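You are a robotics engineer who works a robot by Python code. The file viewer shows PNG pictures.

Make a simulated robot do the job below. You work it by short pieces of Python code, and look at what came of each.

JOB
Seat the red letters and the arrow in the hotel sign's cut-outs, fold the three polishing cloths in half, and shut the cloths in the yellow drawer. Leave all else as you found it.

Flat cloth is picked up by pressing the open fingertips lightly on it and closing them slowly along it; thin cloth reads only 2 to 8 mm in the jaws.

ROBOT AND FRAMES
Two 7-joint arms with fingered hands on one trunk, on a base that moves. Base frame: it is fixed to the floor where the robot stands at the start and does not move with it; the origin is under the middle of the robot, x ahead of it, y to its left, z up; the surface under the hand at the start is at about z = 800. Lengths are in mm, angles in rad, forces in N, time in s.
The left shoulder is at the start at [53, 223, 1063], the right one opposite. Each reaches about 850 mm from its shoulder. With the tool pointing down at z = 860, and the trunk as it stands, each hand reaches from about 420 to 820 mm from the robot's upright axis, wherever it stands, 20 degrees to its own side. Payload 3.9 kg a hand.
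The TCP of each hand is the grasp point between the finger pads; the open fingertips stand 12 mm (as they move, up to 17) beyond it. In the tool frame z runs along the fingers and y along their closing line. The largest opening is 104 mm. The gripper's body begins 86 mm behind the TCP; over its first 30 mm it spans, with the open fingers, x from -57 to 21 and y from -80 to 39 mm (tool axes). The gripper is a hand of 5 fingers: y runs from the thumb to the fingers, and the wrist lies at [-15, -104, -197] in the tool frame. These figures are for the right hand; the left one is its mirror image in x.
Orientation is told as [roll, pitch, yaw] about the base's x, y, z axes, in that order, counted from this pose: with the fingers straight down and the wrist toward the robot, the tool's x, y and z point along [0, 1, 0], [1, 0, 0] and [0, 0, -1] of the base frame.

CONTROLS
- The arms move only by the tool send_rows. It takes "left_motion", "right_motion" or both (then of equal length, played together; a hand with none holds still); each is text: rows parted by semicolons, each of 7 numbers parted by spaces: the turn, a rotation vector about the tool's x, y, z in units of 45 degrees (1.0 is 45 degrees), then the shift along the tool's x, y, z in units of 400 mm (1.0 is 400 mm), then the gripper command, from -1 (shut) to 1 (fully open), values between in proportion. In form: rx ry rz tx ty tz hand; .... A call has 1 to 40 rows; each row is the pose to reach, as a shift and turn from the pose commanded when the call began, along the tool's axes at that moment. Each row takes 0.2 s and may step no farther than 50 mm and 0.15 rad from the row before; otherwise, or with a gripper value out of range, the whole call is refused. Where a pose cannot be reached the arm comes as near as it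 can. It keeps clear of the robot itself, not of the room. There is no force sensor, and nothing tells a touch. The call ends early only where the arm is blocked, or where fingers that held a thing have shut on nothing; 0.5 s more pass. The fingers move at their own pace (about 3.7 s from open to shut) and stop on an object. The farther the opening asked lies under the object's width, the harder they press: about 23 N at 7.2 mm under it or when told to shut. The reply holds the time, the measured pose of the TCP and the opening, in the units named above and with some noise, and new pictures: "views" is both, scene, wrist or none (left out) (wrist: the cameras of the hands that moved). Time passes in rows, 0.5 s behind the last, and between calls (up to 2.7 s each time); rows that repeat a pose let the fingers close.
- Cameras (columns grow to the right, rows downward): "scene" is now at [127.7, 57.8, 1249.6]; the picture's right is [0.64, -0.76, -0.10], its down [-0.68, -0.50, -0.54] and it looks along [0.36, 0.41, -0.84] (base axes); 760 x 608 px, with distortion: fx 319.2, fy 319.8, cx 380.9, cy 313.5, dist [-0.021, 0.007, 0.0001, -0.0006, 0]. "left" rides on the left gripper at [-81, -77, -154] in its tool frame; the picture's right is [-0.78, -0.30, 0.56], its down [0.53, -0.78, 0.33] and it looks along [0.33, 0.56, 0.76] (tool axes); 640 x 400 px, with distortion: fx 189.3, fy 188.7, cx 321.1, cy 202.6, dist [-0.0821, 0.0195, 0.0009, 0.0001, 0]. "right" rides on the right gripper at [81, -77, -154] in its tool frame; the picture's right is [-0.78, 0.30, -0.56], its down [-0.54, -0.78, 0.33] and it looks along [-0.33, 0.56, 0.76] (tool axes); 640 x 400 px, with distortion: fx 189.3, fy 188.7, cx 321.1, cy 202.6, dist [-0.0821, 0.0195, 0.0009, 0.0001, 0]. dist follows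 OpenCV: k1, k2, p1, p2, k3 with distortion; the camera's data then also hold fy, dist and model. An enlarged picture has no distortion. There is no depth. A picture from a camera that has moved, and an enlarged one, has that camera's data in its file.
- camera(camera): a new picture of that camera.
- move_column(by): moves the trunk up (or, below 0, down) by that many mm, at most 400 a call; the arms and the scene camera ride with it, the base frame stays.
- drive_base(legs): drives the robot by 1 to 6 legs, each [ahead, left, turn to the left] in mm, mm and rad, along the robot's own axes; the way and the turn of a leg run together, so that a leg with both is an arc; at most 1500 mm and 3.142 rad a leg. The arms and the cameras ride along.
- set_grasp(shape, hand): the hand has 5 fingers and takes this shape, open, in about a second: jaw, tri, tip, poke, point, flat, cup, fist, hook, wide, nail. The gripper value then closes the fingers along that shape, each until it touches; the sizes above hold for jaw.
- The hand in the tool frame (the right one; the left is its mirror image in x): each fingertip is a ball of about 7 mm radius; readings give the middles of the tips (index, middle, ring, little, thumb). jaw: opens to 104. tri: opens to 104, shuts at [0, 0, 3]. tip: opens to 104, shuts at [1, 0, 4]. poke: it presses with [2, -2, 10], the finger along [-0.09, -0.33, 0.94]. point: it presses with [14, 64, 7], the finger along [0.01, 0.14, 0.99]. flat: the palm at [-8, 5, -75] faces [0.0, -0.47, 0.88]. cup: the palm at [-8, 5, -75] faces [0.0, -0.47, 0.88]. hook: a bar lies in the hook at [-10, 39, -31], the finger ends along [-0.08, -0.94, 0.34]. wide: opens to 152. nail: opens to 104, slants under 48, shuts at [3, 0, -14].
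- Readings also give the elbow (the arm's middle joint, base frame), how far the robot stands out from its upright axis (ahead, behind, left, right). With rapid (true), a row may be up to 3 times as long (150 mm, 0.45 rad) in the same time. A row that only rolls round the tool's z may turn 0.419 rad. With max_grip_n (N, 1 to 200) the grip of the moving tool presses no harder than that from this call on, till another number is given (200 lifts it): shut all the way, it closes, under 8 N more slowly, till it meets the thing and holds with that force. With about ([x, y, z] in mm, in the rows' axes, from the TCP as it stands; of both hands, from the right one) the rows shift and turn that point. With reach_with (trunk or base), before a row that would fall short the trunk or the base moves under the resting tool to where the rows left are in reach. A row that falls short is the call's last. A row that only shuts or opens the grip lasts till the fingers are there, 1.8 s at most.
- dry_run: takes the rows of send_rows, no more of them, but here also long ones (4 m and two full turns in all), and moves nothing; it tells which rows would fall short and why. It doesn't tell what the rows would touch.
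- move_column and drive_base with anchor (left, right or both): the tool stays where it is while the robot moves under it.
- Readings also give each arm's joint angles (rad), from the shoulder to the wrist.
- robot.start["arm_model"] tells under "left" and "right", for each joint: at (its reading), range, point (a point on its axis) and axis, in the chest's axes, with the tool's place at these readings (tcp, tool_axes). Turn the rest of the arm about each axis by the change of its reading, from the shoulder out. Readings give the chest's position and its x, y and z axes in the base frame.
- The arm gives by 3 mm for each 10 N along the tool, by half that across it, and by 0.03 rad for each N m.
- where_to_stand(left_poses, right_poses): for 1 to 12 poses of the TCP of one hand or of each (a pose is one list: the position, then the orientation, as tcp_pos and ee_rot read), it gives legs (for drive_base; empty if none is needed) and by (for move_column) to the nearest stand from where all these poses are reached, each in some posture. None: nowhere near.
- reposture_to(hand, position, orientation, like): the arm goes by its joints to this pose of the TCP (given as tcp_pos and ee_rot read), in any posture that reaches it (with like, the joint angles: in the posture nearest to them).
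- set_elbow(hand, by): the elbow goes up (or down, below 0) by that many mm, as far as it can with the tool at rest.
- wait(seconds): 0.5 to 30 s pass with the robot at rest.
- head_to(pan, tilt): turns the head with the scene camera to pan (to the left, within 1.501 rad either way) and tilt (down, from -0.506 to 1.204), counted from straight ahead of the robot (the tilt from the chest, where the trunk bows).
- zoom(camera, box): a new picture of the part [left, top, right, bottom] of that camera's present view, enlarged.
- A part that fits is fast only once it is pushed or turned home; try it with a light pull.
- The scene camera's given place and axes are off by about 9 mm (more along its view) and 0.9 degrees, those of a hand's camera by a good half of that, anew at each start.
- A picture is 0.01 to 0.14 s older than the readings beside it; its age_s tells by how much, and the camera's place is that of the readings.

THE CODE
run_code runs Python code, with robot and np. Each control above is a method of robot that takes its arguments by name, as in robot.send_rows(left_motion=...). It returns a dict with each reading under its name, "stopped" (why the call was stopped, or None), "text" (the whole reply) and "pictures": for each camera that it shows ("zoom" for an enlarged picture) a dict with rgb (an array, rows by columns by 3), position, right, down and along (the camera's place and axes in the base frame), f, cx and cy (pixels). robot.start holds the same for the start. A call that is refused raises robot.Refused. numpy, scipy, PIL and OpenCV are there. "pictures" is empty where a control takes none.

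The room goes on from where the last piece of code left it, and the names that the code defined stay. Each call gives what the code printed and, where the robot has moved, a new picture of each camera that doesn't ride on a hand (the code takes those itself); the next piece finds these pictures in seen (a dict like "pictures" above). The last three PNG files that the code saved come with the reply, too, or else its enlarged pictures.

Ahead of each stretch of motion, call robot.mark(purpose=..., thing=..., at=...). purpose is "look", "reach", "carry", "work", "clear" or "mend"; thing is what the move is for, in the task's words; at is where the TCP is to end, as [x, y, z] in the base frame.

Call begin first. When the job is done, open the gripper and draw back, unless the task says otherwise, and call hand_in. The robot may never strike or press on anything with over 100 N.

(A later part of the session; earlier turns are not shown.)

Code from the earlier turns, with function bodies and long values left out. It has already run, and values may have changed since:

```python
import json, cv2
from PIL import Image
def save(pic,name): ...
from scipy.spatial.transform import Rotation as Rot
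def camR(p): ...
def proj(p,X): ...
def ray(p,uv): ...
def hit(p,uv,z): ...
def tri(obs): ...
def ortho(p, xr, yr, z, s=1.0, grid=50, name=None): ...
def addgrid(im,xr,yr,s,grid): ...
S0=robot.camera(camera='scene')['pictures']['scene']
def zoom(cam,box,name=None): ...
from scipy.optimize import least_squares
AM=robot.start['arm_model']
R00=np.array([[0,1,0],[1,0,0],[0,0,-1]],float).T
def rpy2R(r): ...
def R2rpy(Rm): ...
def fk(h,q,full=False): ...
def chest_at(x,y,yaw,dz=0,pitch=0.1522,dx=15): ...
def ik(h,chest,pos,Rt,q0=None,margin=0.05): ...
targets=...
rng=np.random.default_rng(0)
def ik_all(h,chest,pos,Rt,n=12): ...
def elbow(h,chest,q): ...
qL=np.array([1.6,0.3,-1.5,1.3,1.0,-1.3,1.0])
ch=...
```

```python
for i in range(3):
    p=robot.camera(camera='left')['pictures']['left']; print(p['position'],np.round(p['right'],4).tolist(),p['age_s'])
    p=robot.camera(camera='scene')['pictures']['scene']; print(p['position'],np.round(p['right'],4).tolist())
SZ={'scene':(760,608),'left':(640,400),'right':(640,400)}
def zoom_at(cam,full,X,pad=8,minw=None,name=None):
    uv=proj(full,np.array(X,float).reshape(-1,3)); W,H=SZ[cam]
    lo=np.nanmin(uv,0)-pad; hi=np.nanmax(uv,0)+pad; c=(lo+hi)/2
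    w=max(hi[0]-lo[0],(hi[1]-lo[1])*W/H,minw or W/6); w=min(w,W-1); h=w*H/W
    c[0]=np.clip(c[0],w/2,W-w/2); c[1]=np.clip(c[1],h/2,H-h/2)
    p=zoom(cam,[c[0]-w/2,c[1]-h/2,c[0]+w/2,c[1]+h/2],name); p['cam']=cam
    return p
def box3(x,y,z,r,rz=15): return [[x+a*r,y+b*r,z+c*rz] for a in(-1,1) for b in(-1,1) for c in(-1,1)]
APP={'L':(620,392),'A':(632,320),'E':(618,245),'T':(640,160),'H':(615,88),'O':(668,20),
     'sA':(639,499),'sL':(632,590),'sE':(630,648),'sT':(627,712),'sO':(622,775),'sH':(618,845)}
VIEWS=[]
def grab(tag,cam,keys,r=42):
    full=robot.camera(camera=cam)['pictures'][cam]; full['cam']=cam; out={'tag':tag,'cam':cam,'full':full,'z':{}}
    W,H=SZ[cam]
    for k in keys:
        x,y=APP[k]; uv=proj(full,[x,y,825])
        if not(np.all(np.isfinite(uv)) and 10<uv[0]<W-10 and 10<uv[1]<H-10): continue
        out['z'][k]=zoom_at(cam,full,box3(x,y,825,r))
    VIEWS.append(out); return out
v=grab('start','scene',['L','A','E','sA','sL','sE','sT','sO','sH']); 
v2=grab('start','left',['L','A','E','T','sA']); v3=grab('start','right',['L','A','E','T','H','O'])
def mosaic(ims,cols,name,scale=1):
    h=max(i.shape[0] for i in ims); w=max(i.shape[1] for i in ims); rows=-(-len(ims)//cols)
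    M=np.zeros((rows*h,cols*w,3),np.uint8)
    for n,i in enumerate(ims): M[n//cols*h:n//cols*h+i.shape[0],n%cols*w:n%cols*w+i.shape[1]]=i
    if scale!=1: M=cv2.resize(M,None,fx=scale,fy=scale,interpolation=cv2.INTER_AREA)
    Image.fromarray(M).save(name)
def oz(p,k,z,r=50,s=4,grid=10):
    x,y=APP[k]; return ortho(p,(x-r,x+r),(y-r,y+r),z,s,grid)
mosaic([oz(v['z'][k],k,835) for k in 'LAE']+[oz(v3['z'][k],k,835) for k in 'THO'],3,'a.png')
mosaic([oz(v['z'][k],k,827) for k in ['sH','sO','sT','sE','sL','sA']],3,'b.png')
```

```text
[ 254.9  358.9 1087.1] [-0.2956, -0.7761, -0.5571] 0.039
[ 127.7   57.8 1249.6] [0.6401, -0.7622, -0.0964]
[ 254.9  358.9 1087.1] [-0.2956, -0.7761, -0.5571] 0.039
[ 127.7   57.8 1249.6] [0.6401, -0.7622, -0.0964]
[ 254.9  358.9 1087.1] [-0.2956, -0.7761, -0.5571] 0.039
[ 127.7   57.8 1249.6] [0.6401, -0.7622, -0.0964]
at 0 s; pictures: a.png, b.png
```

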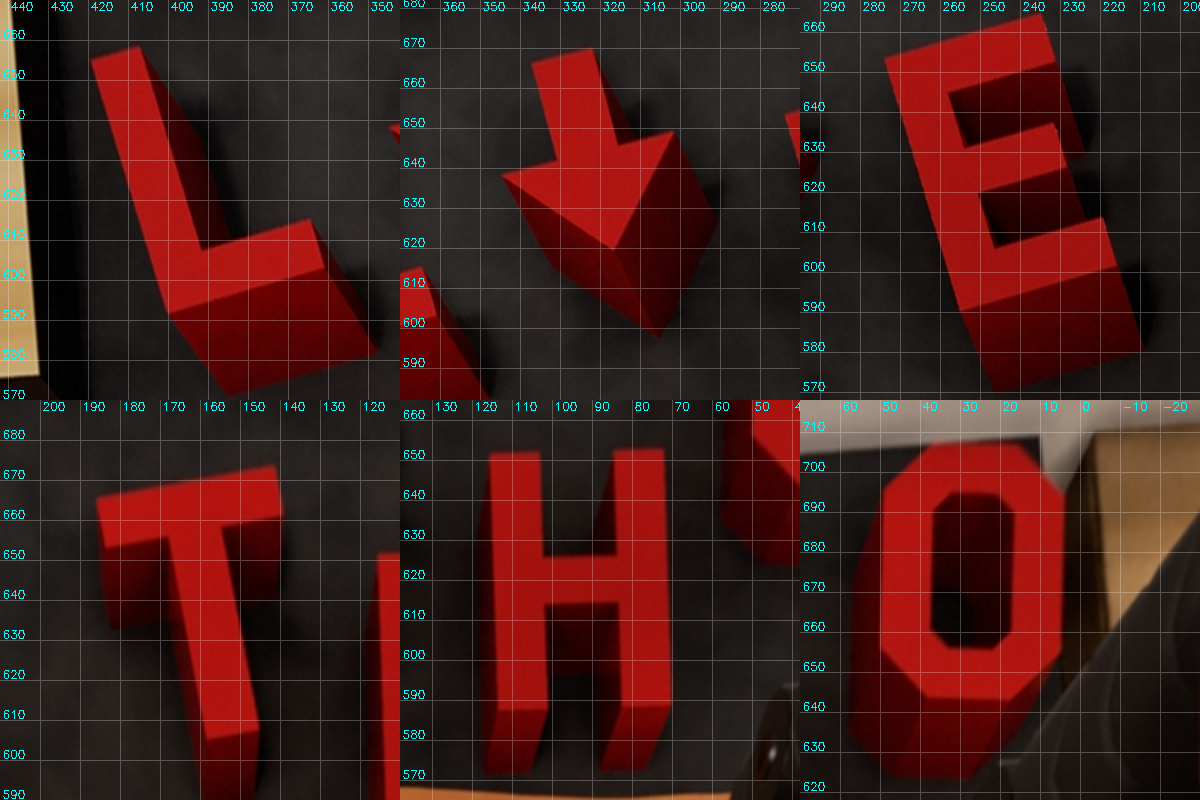

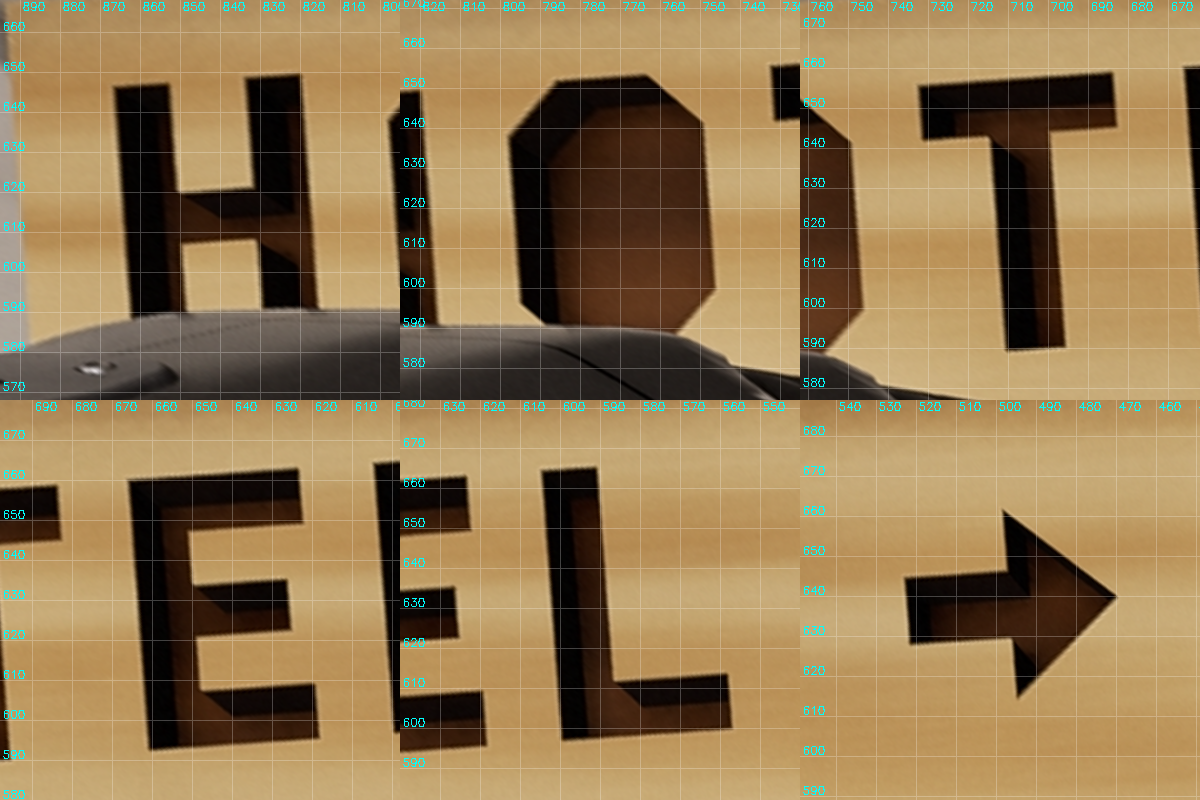

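```python
src=r'''
import numpy as np, cv2
from scipy.ndimage import map_coordinates, gaussian_filter1d
from scipy.optimize import least_squares
from scipy.spatial.transform import Rotation as Rot
# shape in piece frame: a = up (like +x), b = left (like +y)
def shape(k,P):
    h=P['h']/2; s=P['s']
    if k=='L':
        w=P['wL']/2; uv=[(-w,-h),(w,-h),(w,-h+s),(-w+s,-h+s),(-w+s,h),(-w,h)]
    elif k=='E':
        w=P['wE']/2; m=-w+P['mE']; t=P['tE']/2
        uv=[(-w,-h),(w,-h),(w,-h+s),(-w+s,-h+s),(-w+s,-t),(m,-t),(m,t),(-w+s,t),(-w+s,h-s),(w,h-s),(w,h),(-w,h)]
    elif k=='T':
        w=P['wT']/2; t=P['tT']/2; uv=[(-t,-h),(t,-h),(t,h-s),(w,h-s),(w,h),(-w,h),(-w,h-s),(-t,h-s)]
    elif k=='H':
        w=P['wH']/2; t=P['tH']/2
        uv=[(-w,-h),(-w+s,-h),(-w+s,-t),(w-s,-t),(w-s,-h),(w,-h),(w,h),(w-s,h),(w-s,t),(-w+s,t),(-w+s,h),(-w,h)]
    elif k=='O':
        w=P['wO']/2; c=P['cO']; d=P['dO']; uv=[(-w+c,-h),(w-c,-h),(w,-h+d),(w,h-d),(w-c,h),(-w+c,h),(-w,h-d),(-w,-h+d)]
    elif k=='A':
        l=P['lA']/2; t=P['tA']/2; w=P['wA']/2; m=P['mA']; uv=[(-l,-t),(m,-t),(m,-w),(l,0),(m,w),(m,t),(-l,t)]
    uv=np.array(uv,float); return np.stack([uv[:,1],-uv[:,0]],1)   # counter-clockwise
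def offset(p,c):
    e=np.roll(p,-1,0)-p; e/=np.linalg.norm(e,axis=1,keepdims=True); n=np.stack([e[:,1],-e[:,0]],1); n0=np.roll(n,1,0)
    return p+c*(n+n0)/(1+(n*n0).sum(1))[:,None]
def place2(p,x,y,th,z):
    c,s=np.cos(th),np.sin(th); return np.stack([x+c*p[:,0]-s*p[:,1],y+s*p[:,0]+c*p[:,1],np.full(len(p),float(z))],1)
def samples(V,step=1.5,skip=1.3):
    I=[];T=[]
    for i in range(len(V)):
        l=np.linalg.norm(V[(i+1)%len(V)]-V[i]); n=max(2,int((l-2*skip)/step)+1)
        for t in np.linspace(skip,l-skip,n): I.append(i);T.append(t/l)
    return np.array(I),np.array(T)
def chan(pic):
    if '_R' not in pic: pic['_R']=(pic['rgb'][...,0].astype(np.float32)/255)**2.2
    return pic['_R']
def at(im,uv): return map_coordinates(im,[uv[...,1],uv[...,0]],order=1,mode='nearest')
def colour(pic,uv): return np.stack([at(pic['rgb'][...,i].astype(np.float32),uv) for i in range(3)],-1)
def is_red(c): return (c[...,0]>2.6*c[...,1])&(c[...,0]>90)
def is_wood(c): return (c[...,0]>120)&(c[...,1]>0.55*c[...,0])&(c[...,2]<0.78*c[...,0])
def measure(pic,uvV,V,kind,coarse=0,rng=5):
    """kind 'top': bright inside; 'hole': bright outside. returns edge index, measured pixel"""
    I,T=samples(V); a=uvV[I]; b=uvV[(I+1)%len(V)]; p=a+(b-a)*T[:,None]
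    e=b-a; e/=np.linalg.norm(e,axis=1,keepdims=True); n=np.stack([e[:,1],-e[:,0]],1)
    area=np.sum(uvV[:,0]*np.roll(uvV[:,1],-1)-np.roll(uvV[:,0],-1)*uvV[:,1])
    if area<0: n=-n
    if kind=='hole': n=-n      # n: from bright to dark
    im=chan(pic); H,W=im.shape; sh=np.zeros(2)
    if coarse:
        g=cv2.GaussianBlur(im,(0,0),2.0)
        for st,r in ((3,coarse),(1,3)):
            D=np.stack(np.meshgrid(np.arange(-r,r+1,st),np.arange(-r,r+1,st)),-1).reshape(-1,2)+sh
            q=p[None]+D[:,None]; sc=(at(g,q-3*n)-at(g,q+3*n)).sum(1); sh=D[sc.argmax()].astype(float)
        p=p+sh
    ts=np.arange(-rng-6,rng+6.01,0.5)
    prof=np.mean([at(im,p[:,None]+n[:,None]*ts[None,:,None]+e[:,None]*o) for o in(-1.5,0,1.5)],0)
    g=-gaussian_filter1d(prof,2.0,axis=1,order=1)*2
    gi=np.where(np.abs(ts)<=rng,g,-1); j=gi.argmax(1); ok=np.ones(len(p),bool); t=np.zeros(len(p))
    for i in range(len(p)):
        lo=max(j[i]-6,0); hi=j[i]+7; w=np.clip(g[i,lo:hi]-0.3*g[i,j[i]],0,None)
        if w.sum()<=0 or abs(ts[j[i]])>=rng: ok[i]=False; continue
        t[i]=(w*ts[lo:hi]).sum()/w.sum()
    m=p+n*t[:,None]; cb=colour(pic,m-4*n); cd=colour(pic,m+4*n)
    ok&=(is_red(cb) if kind=='top' else is_wood(cb))
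    if kind=='top': ok&=(cd[:,0]<0.85*cb[:,0])
    else: ok&=(cd[:,0]<0.72*cb[:,0])
    ok&=(m[:,0]>6)&(m[:,0]<W-7)&(m[:,1]>6)&(m[:,1]<H-7)
    return I[ok],m[ok],sh
def edge_res(uvV,I,m):
    a=uvV[I]; e=uvV[(I+1)%len(uvV)]-a; e=e/np.linalg.norm(e,axis=1,keepdims=True)
    return (m[:,0]-a[:,0])*e[:,1]-(m[:,1]-a[:,1])*e[:,0]
'''
open('fit.py','w').write(src); exec(src)
P=dict(h=65.,s=12.7,wL=40.5,wE=41.,mE=36.,tE=11.5,wT=45.5,tT=13.,wH=44.,tH=11.8,wO=45.5,cO=12.,dO=12.,lA=49.,tA=15.3,wA=44.,mA=1.,c=0.7,zt=835.,zs=827.)
init={'L':(626.5,391.5,.29),'A':(643.5,323.3,-1.33),'E':(627.5,245,.29),'T':(638,158,.175),'H':(620,94,0.02),'O':(675,27,-0.01),
 'sA':(638.5,499,.065),'sL':(631.5,584.5,.07),'sE':(628,644,.07),'sT':(624.5,706,.07),'sO':(619.5,775,.07),'sH':(614.5,841,.07)}
for k,(x,y,t) in init.items(): P[k+'_x'],P[k+'_y'],P[k+'_t']=x,y,t
for c in ('scene','left','right'):
    for i in range(6): P[f'{c}{i}']=0.
def corr(p,P,tag=None):
    c=p['cam']; d=np.array([P[f'{c}{i}'] for i in range(6)]); Rc=camR(p); 
    U,_,Vt=np.linalg.svd(Rc); Rc=U@Vt
    if tag is not None and f'v{tag}_0' in P: d=d+np.array([P[f'v{tag}_{i}'] for i in range(6)])
    q={k:p[k] for k in p if k in('f','fy','cx','cy','dist','rgb','cam')}
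    q['position']=np.array(p['position'])+Rc.T@d[:3]
    Rn=Rot.from_rotvec(d[3:]/1000).as_matrix().T@Rc
    q['right'],q['down'],q['along']=Rn
    return q
def verts(k,P):
    if k[0]=='s': return place2(offset(shape(k[1],P),P['c']),P[k+'_x'],P[k+'_y'],P[k+'_t'],P['zs'])
    return place2(shape(k[0],P),P[k+'_x'],P[k+'_y'],P[k+'_t'],P['zt'])
def draw(p,uvV,m=None):
    im=p['rgb'].copy()
    cv2.polylines(im,[np.round(uvV*16).astype(np.int32)],True,(0,255,255),1,cv2.LINE_AA,4)
    if m is not None:
        for u in m: cv2.circle(im,(int(round(u[0]*16)),int(round(u[1]*16))),24,(0,255,0),-1,cv2.LINE_AA,4)
    return im
def meas_view(n,keys=None,coarse=60,rng=5):
    v=VIEWS[n]; v.setdefault('m',{}); ims=[]
    for k,p in v['z'].items():
        if keys and k not in keys: continue
        V=verts(k,P); uv=proj(corr(p,P,n),V)
        I,m,sh=measure(p,uv,V,'hole' if k[0]=='s' else 'top',coarse,rng); v['m'][k]=(I,m)
        ims.append(draw(p,uv+sh,m))
    return ims
ims=[]
for n in range(3): ims+=meas_view(n)
mosaic(ims[:9],3,'a.png',0.55); mosaic(ims[9:],4,'b.png',0.55)
```

```text
at 0 s; pictures: a.png, b.png
```

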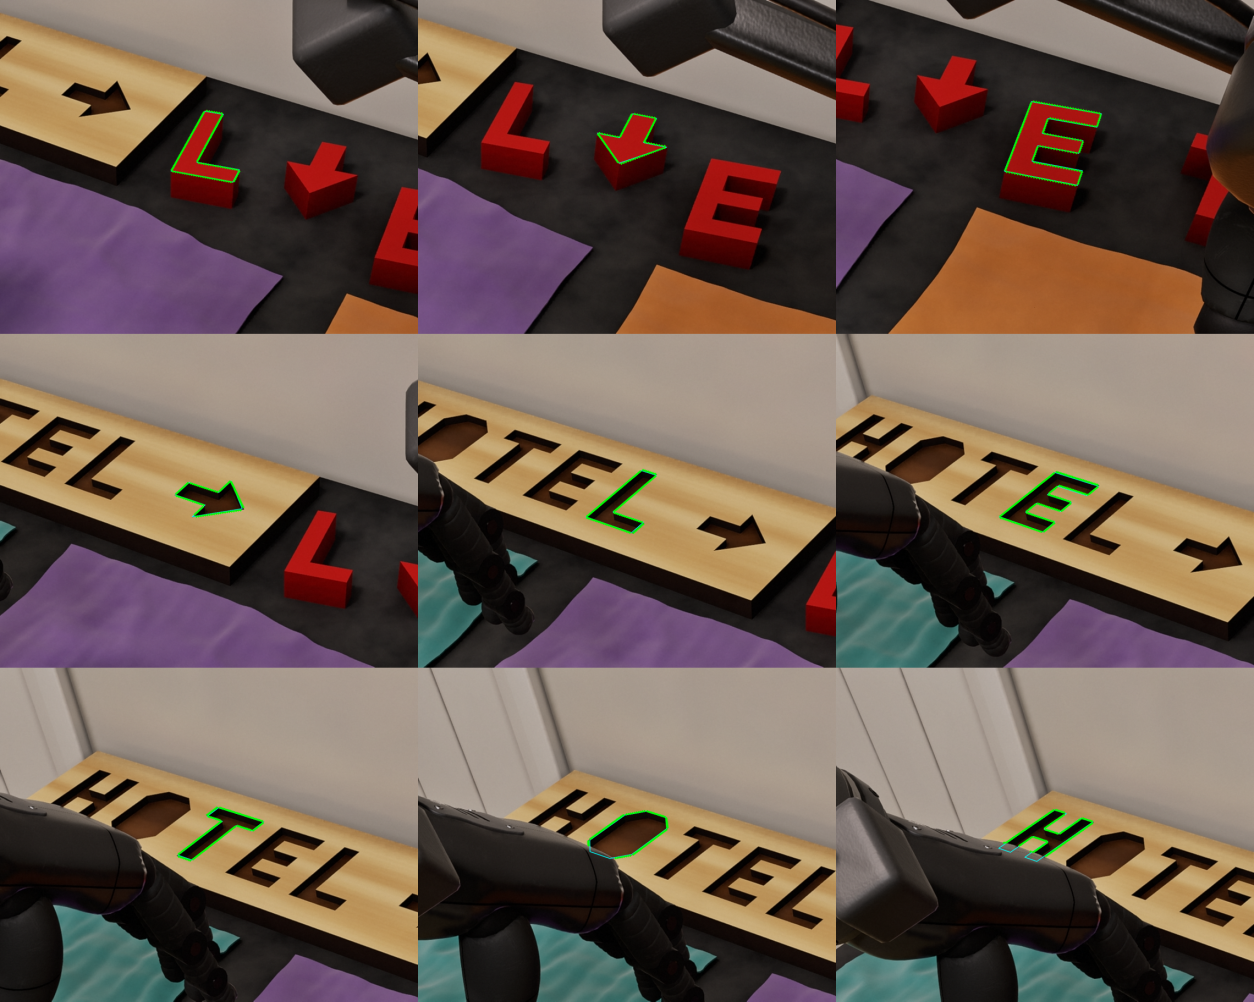

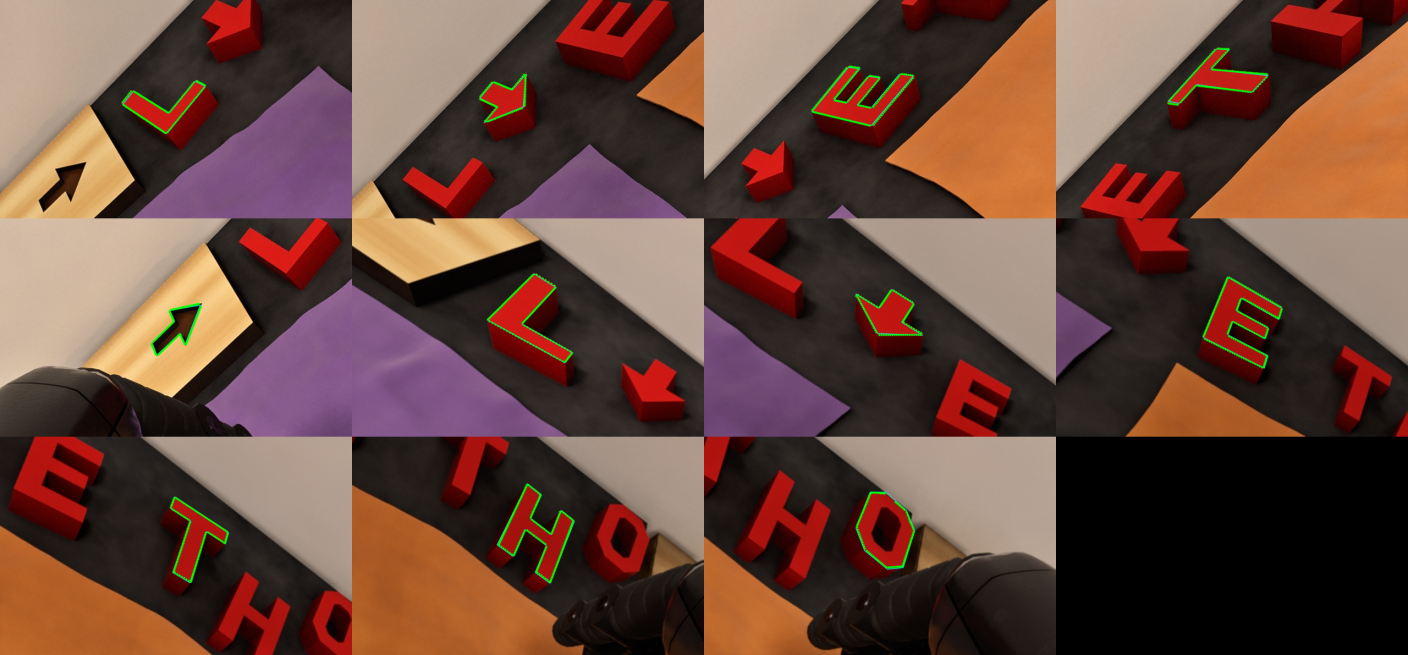

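```python
import time
SHAPE=['h','s','wL','wE','mE','tE','wT','tT','wH','tH','wO','cO','dO','lA','tA','wA','mA','c']
PRI={}
for i in range(3):
    PRI[f'scene{i}']=(0,5 if i<2 else 8); PRI[f'scene{i+3}']=(0,10)
    for c in('left','right'): PRI[f'{c}{i}']=(0,3 if i<2 else 4.5); PRI[f'{c}{i+3}']=(0,6)
EXTRA=[]   # functions P -> residual vector
def solve(free=None,views=None,viewerr=True,verbose=True):
    views=list(range(len(VIEWS))) if views is None else views
    obs=[(n,k) for n in views for k in VIEWS[n].get('m',{}) if len(VIEWS[n]['m'][k][0])>8]
    pri=dict(PRI)
    if free is None:
        free=SHAPE+['zt','zs']+[f'{c}{i}' for c in('scene','left','right') for i in range(6)]
        free+=[k+s for k in sorted({k for n,k in obs}) for s in('_x','_y','_t')]
        if viewerr:
            for n in views:
                sg=VIEWS[n].get('sig',(0.3,0.8))
                for i in range(6):
                    P.setdefault(f'v{n}_{i}',0.); free.append(f'v{n}_{i}'); pri[f'v{n}_{i}']=(0,sg[0] if i<3 else sg[1])
    def block(Q,n,k):
        I,m=VIEWS[n]['m'][k]; r=edge_res(proj(corr(VIEWS[n]['z'][k],Q,n),verts(k,Q)),I,m); return r
    def deps(n,k):
        c=VIEWS[n]['cam']; return set(SHAPE+['zs' if k[0]=='s' else 'zt']+[f'{c}{i}' for i in range(6)]+[f'v{n}_{i}' for i in range(6)]+[k+'_x',k+'_y',k+'_t'])
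    ix={a:i for i,a in enumerate(free)}
    for it in range(8):
        Hm=np.zeros((len(free),)*2); g=np.zeros(len(free)); rms={}
        for n,k in obs:
            r=block(P,n,k); d=[a for a in deps(n,k) if a in ix]; J=np.zeros((len(r),len(d)))
            for j,a in enumerate(d):
                e=1e-5 if a.endswith('_t') else 1e-3; o=P[a]; P[a]=o+e; J[:,j]=(block(P,n,k)-r)/e; P[a]=o
            sc=0.7 if it>2 else 30
            w=1/(1+(r/sc)**2)/(1.0**2); rms[(n,k)]=1.48*np.median(np.abs(r))
            ii=[ix[a] for a in d]; Hm[np.ix_(ii,ii)]+=J.T@(J*w[:,None]); g[ii]+=J.T@(w*r)
        for fn,d in EXTRA:
            d=[a for a in d if a in ix]; r=fn(P); J=np.zeros((len(r),len(d)))
            for j,a in enumerate(d):
                e=1e-5 if a.endswith('_t') else 1e-3; o=P[a]; P[a]=o+e; J[:,j]=(fn(P)-r)/e; P[a]=o
            ii=[ix[a] for a in d]; Hm[np.ix_(ii,ii)]+=J.T@J; g[ii]+=J.T@r
        for a,(mu,s) in pri.items():
            if a in ix: Hm[ix[a],ix[a]]+=1/s**2; g[ix[a]]+=(P[a]-mu)/s**2
        Hm+=1e-6*np.eye(len(free)); dx=np.linalg.solve(Hm,-g)
        for a,d in zip(free,dx): P[a]+=d
    sd=dict(zip(free,np.sqrt(np.diag(np.linalg.inv(Hm)))))
    if verbose:
        print('rms',' '.join(f'{n}{k}:{v:.2f}' for (n,k),v in rms.items()))
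        print(' '.join(f'{a}={P[a]:.2f}' for a in SHAPE if a in ix))
        print(' '.join(f'{a}={P[a]:.1f}±{sd[a]:.1f}' for a in free if a in('zt','zs') or a[:4] in('scen','left','righ')))
        for k in sorted({k for n,k in obs}):
            if k+'_x' in ix: print(k,f"{P[k+'_x']:.1f} {P[k+'_y']:.1f} {P[k+'_t']:.4f}",end=' | ')
        print()
    return sd
solve(verbose=False)
for n in range(3): meas_view(n,coarse=0,rng=4)
solve();
```

```text
rms 0L:0.11 0A:0.14 0E:0.12 0sA:0.06 0sL:0.05 0sE:0.06 0sT:0.06 0sO:0.06 0sH:0.06 1L:0.08 1A:0.06 1E:0.05 1T:0.06 1sA:0.06 2L:0.10 2A:0.12 2E:0.07 2T:0.07 2H:0.05 2O:0.09
h=66.34 s=12.64 wL=40.91 wE=40.92 mE=36.06 tE=11.65 wT=46.84 tT=13.63 wH=44.86 tH=11.66 wO=46.74 cO=12.77 dO=12.65 lA=50.66 tA=15.57 wA=44.88 mA=0.03 c=0.69
zt=829.6±5.4 zs=824.8±5.5 scene0=-8.0±2.5 scene1=3.1±2.8 scene2=3.5±4.5 scene3=-0.9±1.4 scene4=7.4±2.5 scene5=-1.8±3.3 left0=1.0±2.3 left1=-1.1±2.4 left2=4.8±3.0 left3=-10.7±2.4 left4=-1.1±1.9 left5=4.4±3.0 right0=2.6±2.4 right1=-0.7±2.1 right2=-2.5±3.1 right3=1.2±2.7 right4=3.7±1.8 right5=-3.0±3.1
A 642.3 326.5 -1.3136 | E 626.3 248.2 0.2894 | H 631.1 88.7 0.0332 | L 627.1 393.4 0.2916 | O 689.0 20.1 -0.0250 | T 649.2 156.1 0.1884 | sA 631.7 495.8 0.0762 | sE 620.7 639.7 0.0774 | sH 606.2 834.3 0.0762 | sL 625.4 579.4 0.0766 | sO 611.2 767.2 0.0771 | sT 616.2 702.1 0.0762 |
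at 0 s; pictures: none, as the robot has not moved
```

```python
ST={}
def upd(r):
    global ST
    ST={**ST,**{k:v for k,v in r.items() if k not in('pictures','text')}}; return r
upd(robot.start)
def show(r,h='lr'):
    print('stopped:',r.get('stopped'),'t',r.get('clock'),'base',r.get('robot x, y, heading'),'chest',r.get('chest position'))
    for n in ('left','right'):
        if n[0] in h: print(n,r[n+'_tcp_pos'],r[n+'_ee_rot'],'open',r[n+'_opening'],'q',r[n+'_joint angles'],'elb',r[n+'_elbow'])
robot.mark(purpose='reach',thing='red letter L',at=[627,405,880])
r=upd(robot.drive_base(legs=[[88,190,-0.055]])); show(r); print(r['text'][-400:])
v=grab('stand1','scene',list(APP)); v2=grab('stand1','left',list(APP)); v3=grab('stand1','right',list(APP))
save(v2['full'],'a.png'); save(v3['full'],'b.png')
```

```text
stopped: None t 2.4 base [94.0, 183.9, -0.058] chest [109.0, 187.5, 1068.0]
left [450.3, 605.8, 932.6] [-0.002, 0.0, -0.056] open 103.6 q [1.159, 2.103, -0.951, 2.299, 1.644, -0.86, 0.356] elb [55.0, 703.0, 1154.0]
right [526.3, 246.5, 937.5] [-0.002, 0.004, -0.056] open 103.6 q [1.92, 0.084, -1.51, 1.883, -1.991, 1.721, -1.389] elb [456.0, -65.0, 1128.0]
]
right_joint angles: [1.92, 0.084, -1.51, 1.883, -1.991, 1.721, -1.389]
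right_elbow: [456.0, -65.0, 1128.0]
trunk travel left (down, up): [-186.0, 206.0]
robot x, y, heading: [94.0, 183.9, -0.058]
stands out: [500.0, 420.0, 580.0, 290.0]
chest position: [109.0, 187.5, 1068.0]
chest axes: [[0.9869, -0.056, -0.1514], [0.0564, 0.9984, -0.002], [0.1513, -0.0066, 0.9885]]
head pan, tilt: [0.705, 0.88]
at 2 s; pictures: scene, a.png, b.png
```

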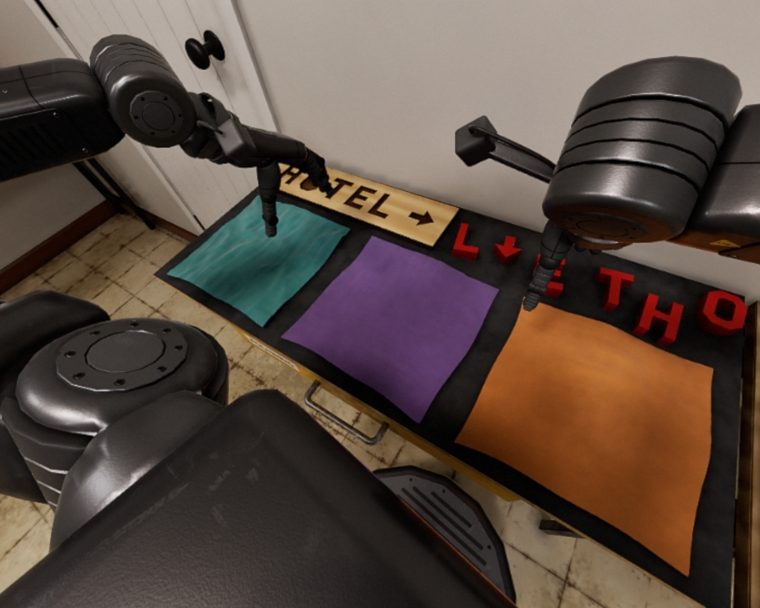

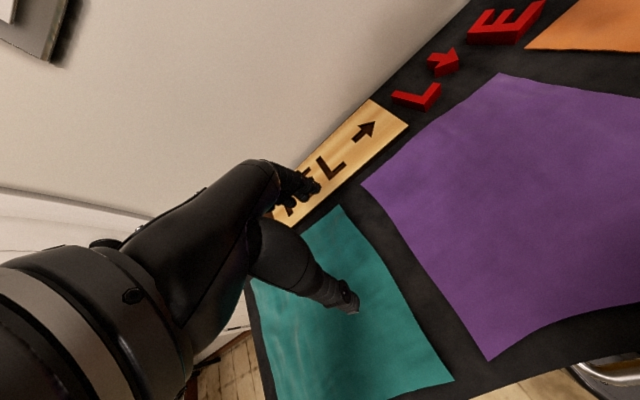

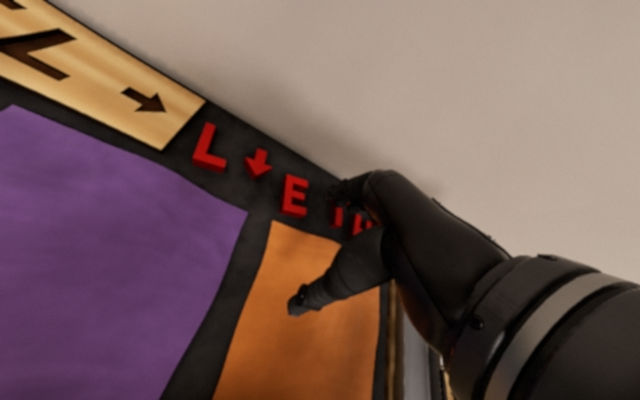

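```python
for n in (3,4,5):
    print(n,list(VIEWS[n]['z']))
for k in ('E','sO','sT','sH'): VIEWS[3]['z'].pop(k,None)
for k in ('sE','sO','sT','sH','T','H','O'): VIEWS[4]['z'].pop(k,None)
for k in ('T','H','O'): VIEWS[5]['z'].pop(k,None)
ims=[]
for n in (3,4,5): ims+=meas_view(n,coarse=30)
solve(verbose=False)
for n in range(6): meas_view(n,coarse=0,rng=4)
solve();
for n in range(6): print(n,np.array([P[f'v{n}_{i}'] for i in range(6)]))
mosaic(ims,5,'a.png',0.36)
zoom('scene',[150,0,380,230],'b.png');zoom('scene',[620,230,760,370],'c.png');
```

```text
3 ['L', 'A', 'E', 'T', 'H', 'O', 'sA', 'sL', 'sE', 'sT', 'sO', 'sH']
4 ['L', 'A', 'E', 'sA', 'sL', 'sE', 'sT', 'sO', 'sH']
5 ['L', 'A', 'E', 'T', 'H', 'O', 'sA', 'sL']
rms 0L:0.11 0A:0.14 0E:0.11 0sA:0.10 0sL:0.07 0sE:0.07 0sT:0.06 0sO:0.05 0sH:0.05 1L:0.06 1A:0.08 1E:0.04 1T:0.06 1sA:0.05 2L:0.14 2A:0.11 2E:0.08 2T:0.12 2H:0.09 2O:0.09 3L:0.18 3A:0.13 3T:0.12 3H:0.09 3O:0.10 3sA:0.25 3sL:0.10 3sE:0.08 4L:0.05 4A:0.07 4E:0.05 4sA:0.09 4sL:0.08 5L:0.08 5A:0.07 5E:0.06 5sA:0.13 5sL:0.14
h=67.97 s=12.94 wL=41.93 wE=41.95 mE=36.96 tE=11.95 wT=47.95 tT=13.94 wH=45.93 tH=11.92 wO=47.91 cO=13.01 dO=12.97 lA=51.92 tA=15.94 wA=45.96 mA=0.04 c=0.70
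zt=822.0±2.5 zs=816.9±2.5 scene0=-7.0±2.2 scene1=5.9±2.0 scene2=-2.1±2.7 scene3=-1.4±0.9 scene4=7.1±1.1 scene5=-2.5±1.4 left0=-0.9±2.1 left1=0.8±2.1 left2=6.5±2.7 left3=-11.7±1.2 left4=-0.8±0.9 left5=4.2±1.3 right0=4.3±2.1 right1=-1.1±2.0 right2=0.4±2.6 right3=2.0±1.3 right4=3.1±1.0 right5=-3.5±1.4
A 651.9 328.9 -1.3128 | E 635.6 248.5 0.2902 | H 640.6 85.1 0.0339 | L 636.3 397.5 0.2926 | O 700.1 14.9 -0.0241 | T 659.2 154.2 0.1890 | sA 641.0 502.4 0.0770 | sE 629.6 649.9 0.0776 | sH 614.5 849.5 0.0764 | sL 634.4 588.2 0.0771 | sO 619.7 780.7 0.0774 | sT 625.0 713.9 0.0766 | 
0 [-0.03  0.01 -0.01 -0.01  0.06  0.15]
1 [ 0.03 -0.    0.08 -0.13  0.16 -0.13]
2 [ 0.05 -0.06 -0.11  0.13  0.15 -0.01]
3 [ 0.01  0.01  0.    0.   -0.02 -0.17]
4 [-0.04  0.01 -0.05 -0.08 -0.17  0.2 ]
5 [-0.01  0.05  0.12 -0.1  -0.1  -0.05]
at 2 s; pictures: a.png, b.png, c.png
```

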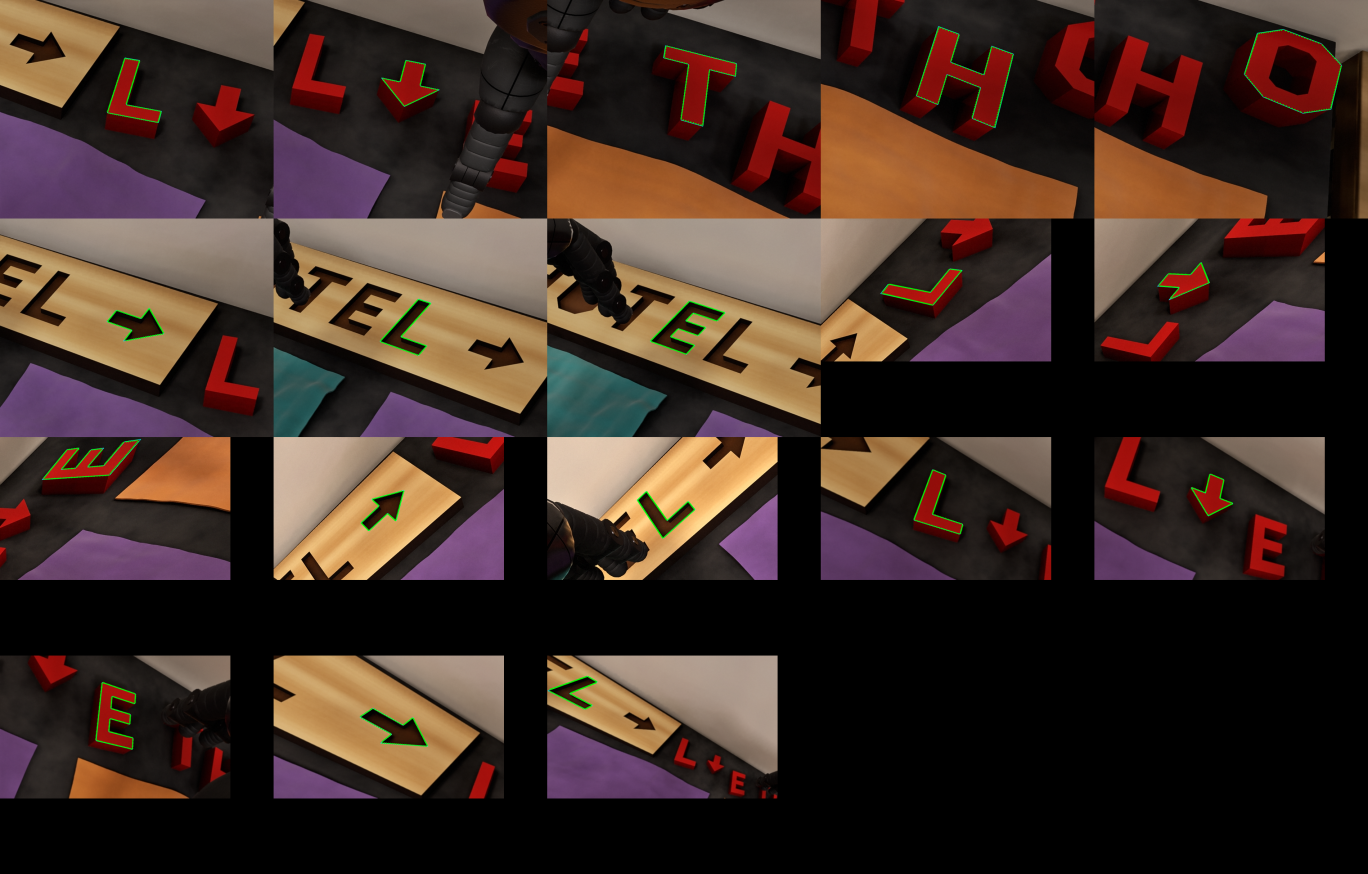

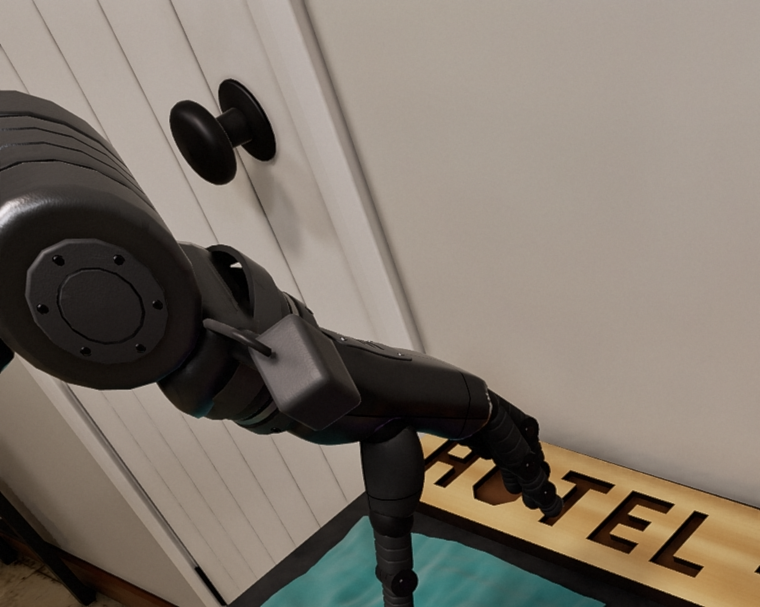

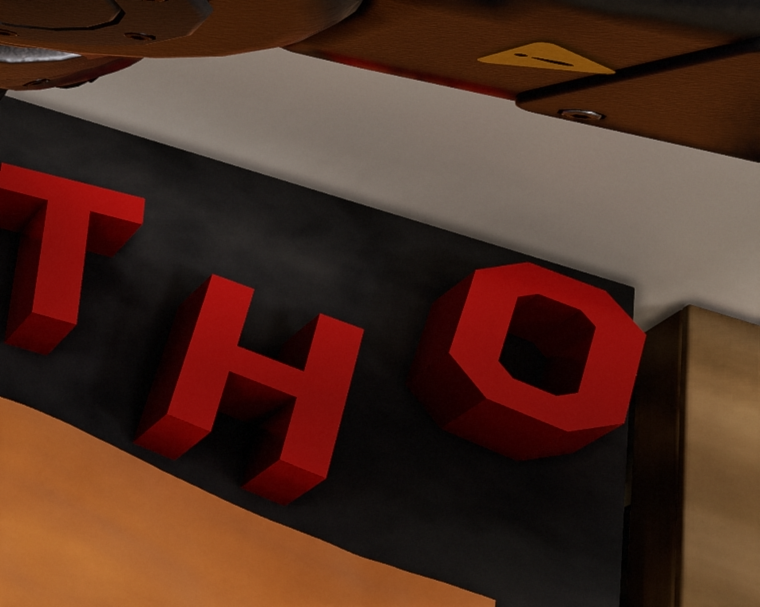

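```python
P.update(h=68.,s=13.,wL=42.,wE=42.,mE=37.,tE=12.,wT=48.,tT=14.,wH=46.,tH=12.,wO=48.,cO=13.,dO=13.,lA=52.,tA=16.,wA=46.,mA=0.,c=0.7)
for a in SHAPE: PRI[a]=(P[a],0.03)
solve();
for k in APP: APP[k]=(P[k+'_x'],P[k+'_y'])
def overlay(p,lines,name=None,scale=1):
    im=cv2.resize(p['rgb'],None,fx=scale,fy=scale,interpolation=cv2.INTER_CUBIC) if scale!=1 else p['rgb'].copy()
    for V,col in lines:
        uv=(proj(p,V)+0.5)*scale-0.5
        if np.all(np.isfinite(uv)): cv2.polylines(im,[np.round(uv*16).astype(np.int32)],True,col,1,cv2.LINE_AA,4)
    if name: Image.fromarray(im).save(name)
    return im
def vz(k,z): V=verts(k,P); V[:,2]=z; return V
# thickness / depth by scanning edge strength over height
def scan(n,k,edges,zs):
    p=corr(VIEWS[n]['z'][k],P,n); im=p['rgb'][...,0].astype(np.float32); out=[]
    for z in zs:
        V=vz(k,z); s=[]
        for e in edges:
            a,b=V[e],V[(e+1)%len(V)]; X=a+(b-a)*np.linspace(.25,.75,15)[:,None]; s.append(at(im,proj(p,X)).mean())
        out.append(np.mean(s))
    g=np.gradient(gaussian_filter1d(np.array(out),2)); return zs[np.abs(g).argmax()]
for n,k,e in((0,'L',[0]),(3,'L',[0]),(0,'E',[0]),(1,'E',[0]),(3,'O',[0])): print(n,k,'thick',P['zt']-scan(n,k,e,P['zt']-np.arange(10,32,.1)))
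for n,k,e in((0,'sO',[4]),(0,'sO',[6]),(0,'sL',[4])): print(n,k,'depth',P['zs']-scan(n,k,e,P['zs']-np.arange(2,12,.1)))
S1=corr(VIEWS[3]['full'],P); S0c=corr(VIEWS[0]['full'],P)
ortho(S1,(200,800),(-150,1000),800,1.1,name='a.png');
mosaic([cv2.resize(VIEWS[1]['full']['rgb'][:200,:200],None,fx=3,fy=3),cv2.resize(VIEWS[4]['full']['rgb'][:200,:200],None,fx=3,fy=3)],2,'b.png')
mosaic([cv2.resize(VIEWS[0]['full']['rgb'][:200,170:370],None,fx=3,fy=3),cv2.resize(VIEWS[3]['full']['rgb'][:200,170:370],None,fx=3,fy=3)],2,'c.png')
```

```text
rms 0L:0.12 0A:0.16 0E:0.13 0sA:0.09 0sL:0.07 0sE:0.07 0sT:0.05 0sO:0.04 0sH:0.06 1L:0.07 1A:0.08 1E:0.05 1T:0.07 1sA:0.05 2L:0.12 2A:0.10 2E:0.08 2T:0.14 2H:0.10 2O:0.10 3L:0.19 3A:0.16 3T:0.14 3H:0.11 3O:0.09 3sA:0.25 3sL:0.10 3sE:0.08 4L:0.06 4A:0.09 4E:0.06 4sA:0.10 4sL:0.07 5L:0.06 5A:0.06 5E:0.06 5sA:0.13 5sL:0.14
h=68.02 s=12.96 wL=42.00 wE=42.00 mE=37.00 tE=12.00 wT=48.00 tT=13.99 wH=46.00 tH=12.00 wO=47.99 cO=13.00 dO=13.00 lA=52.00 tA=15.99 wA=46.00 mA=0.01 c=0.70
zt=821.7±2.5 zs=816.7±2.5 scene0=-7.6±2.1 scene1=6.1±2.0 scene2=-2.7±2.7 scene3=-1.7±0.8 scene4=7.0±1.0 scene5=-2.5±1.4 left0=-1.1±2.1 left1=1.5±1.9 left2=6.2±2.7 left3=-11.8±1.2 left4=-0.7±0.9 left5=4.1±1.3 right0=4.1±2.1 right1=-0.8±1.9 right2=-0.1±2.6 right3=1.8±1.2 right4=3.0±1.0 right5=-3.8±1.4
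A 651.6 329.2 -1.3128 | E 635.3 248.8 0.2903 | H 640.3 85.1 0.0341 | L 635.9 397.9 0.2926 | O 699.9 14.8 -0.0238 | T 658.9 154.3 0.1893 | sA 640.6 502.9 0.0771 | sE 629.2 650.6 0.0775 | sH 614.1 850.3 0.0760 | sL 634.0 588.8 0.0770 | sO 619.3 781.4 0.0770 | sT 624.5 714.6 0.0764 | 
0 L thick 20.199999999999932
3 L thick 20.100000000000023
0 E thick 20.100000000000023
1 E thick 20.0
3 O thick 20.100000000000023
0 sO depth 6.0
0 sO depth 6.0
0 sL depth 5.7000000000000455
at 2 s; pictures: a.png, b.png, c.png
```

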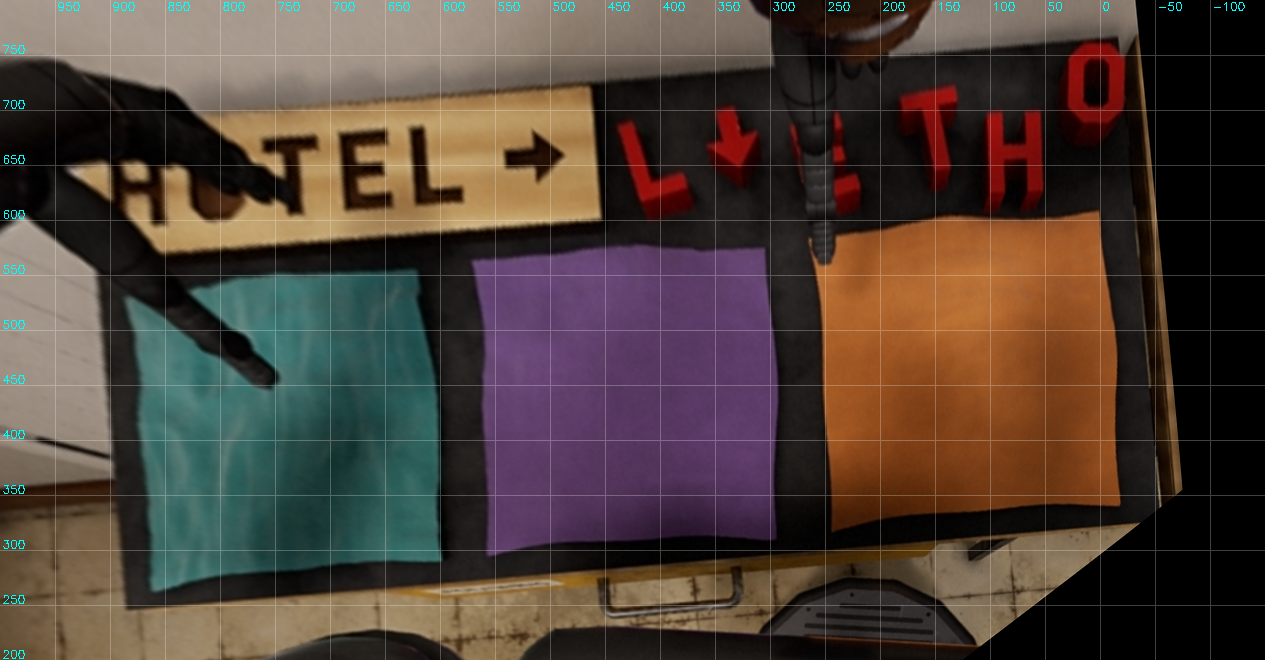

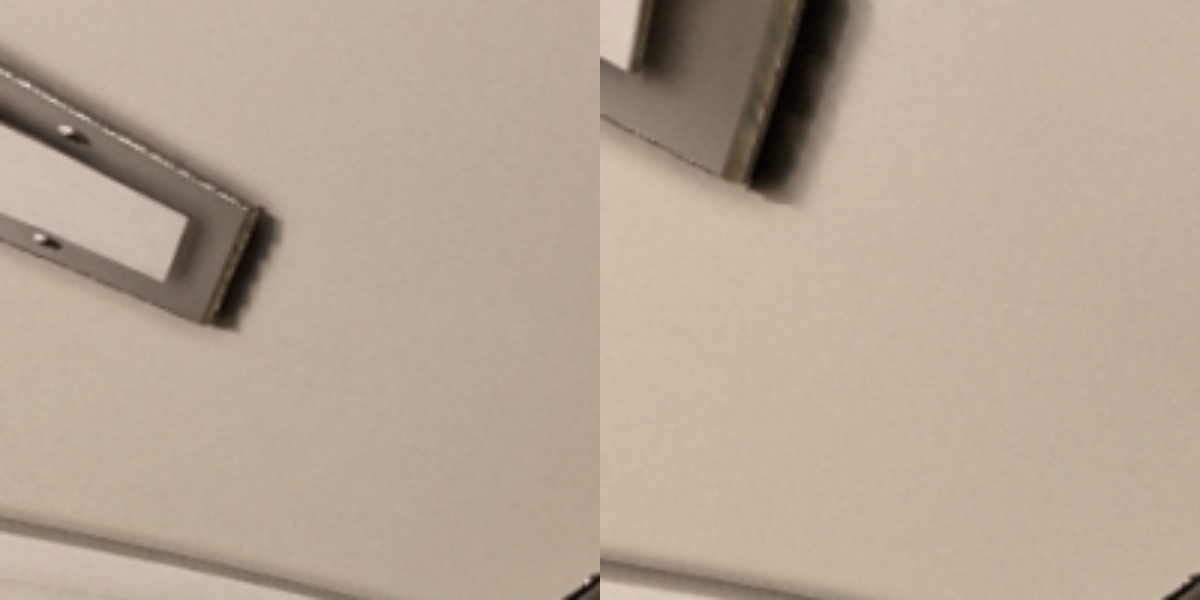

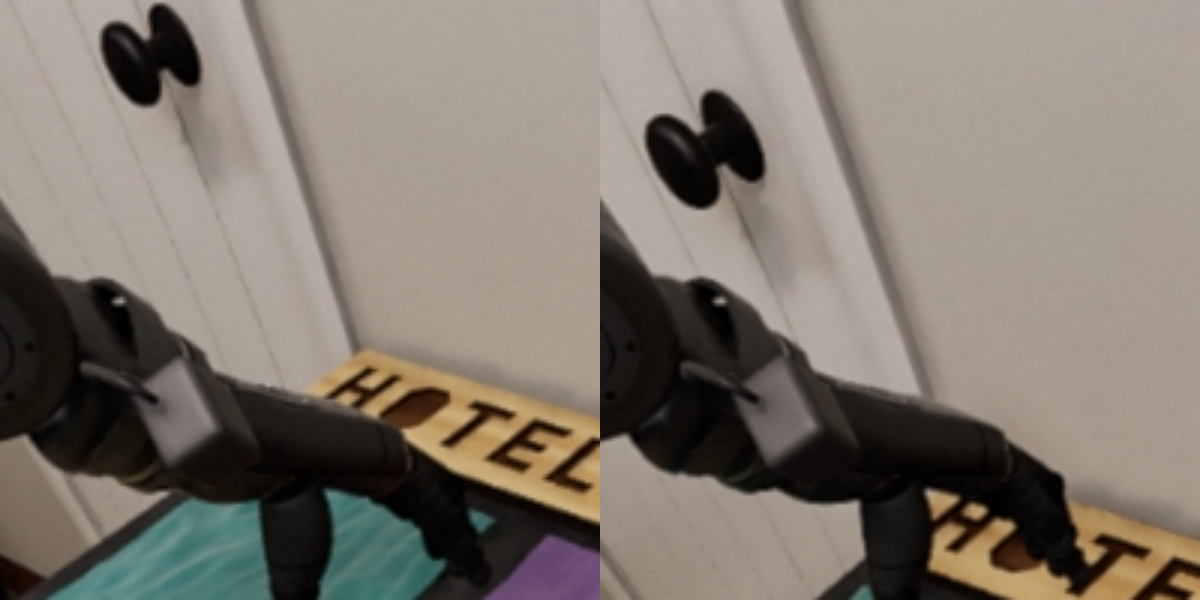

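```python
C=lambda n:corr(VIEWS[n]['full'],P,n)
TH=0.077; ux=np.array([np.cos(TH),np.sin(TH),0]); uy=np.array([-np.sin(TH),np.cos(TH),0])
def tf(X): X=np.asarray(X,float); return np.stack([X@ux,X@uy,X[...,2]],-1)
def ft(a,b,z): return a*ux+b*uy+np.array([0,0,z])
for o in ([(C(1),(212/3-.33,325/3-.33)),(C(4),(148/3-.33,187/3-.33))],[(C(0),(170+178/3,45/3)),(C(3),(170+135/3,136/3))]):
    X,res=tri(o); print(X,tf(X),res)
for k in APP: print(k,tf([P[k+'_x'],P[k+'_y'],0])[:2],end='; ')
print('\ntable far',tf([765,-15,0]),tf([723,462,0]),'near',tf([247,885,0]),tf([325,-45,0]))
robot.mark(purpose='reach',thing='red letter L',at=[632,412,822])
r=upd(robot.set_grasp(shape='tip',hand='left')); show(r,'l'); print(r['left_fingertips'])
Lf=robot.camera(camera='left')['pictures']['left']; Lf['cam']='left'
save(Lf,'a.png'); zoom('left',[200,130,420,330],'b.png');
```

```text
[ 699.61  728.81 1152.08] [ 753.6   672.83 1152.08] [np.float64(0.10397267331711846), np.float64(0.10397267331707444)]
[ 678.84 1061.91 1020.85] [ 758.52 1006.55 1020.85] [np.float64(0.5653285666905925), np.float64(0.5653285666907465)]
L [664.67 347.79]; A [674.99 278.12]; E [652.56 199.16]; T [668.84 103.11]; H [644.99  35.59]; O [699.02 -39.06]; sA [677.43 452.14]; sL [677.45 538.26]; sE [677.39 600.24]; sT [677.66 664.43]; sO [677.56 731.45]; sH [677.65 800.5 ]; 
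table far [761.58 -73.8    0.  ] [756.4  405.02   0.  ] near [314.35 863.38   0.  ] [320.58 -69.87   0.  ]
stopped: None t 3.3 base [93.9, 183.9, -0.058] chest [109.0, 187.8, 1068.0]
left [450.2, 606.3, 932.3] [-0.002, 0.0, -0.056] open 101.6 q [1.159, 2.105, -0.951, 2.299, 1.644, -0.86, 0.354] elb [54.0, 703.0, 1154.0]
[[-0.2, 55.5, 3.2], [9.5, -2.8, -42.6], [25.7, -7.7, -50.5], [36.5, -8.2, -55.7], [0.0, -58.6, 1.8]]
at 3 s; pictures: scene, a.png, b.png
```

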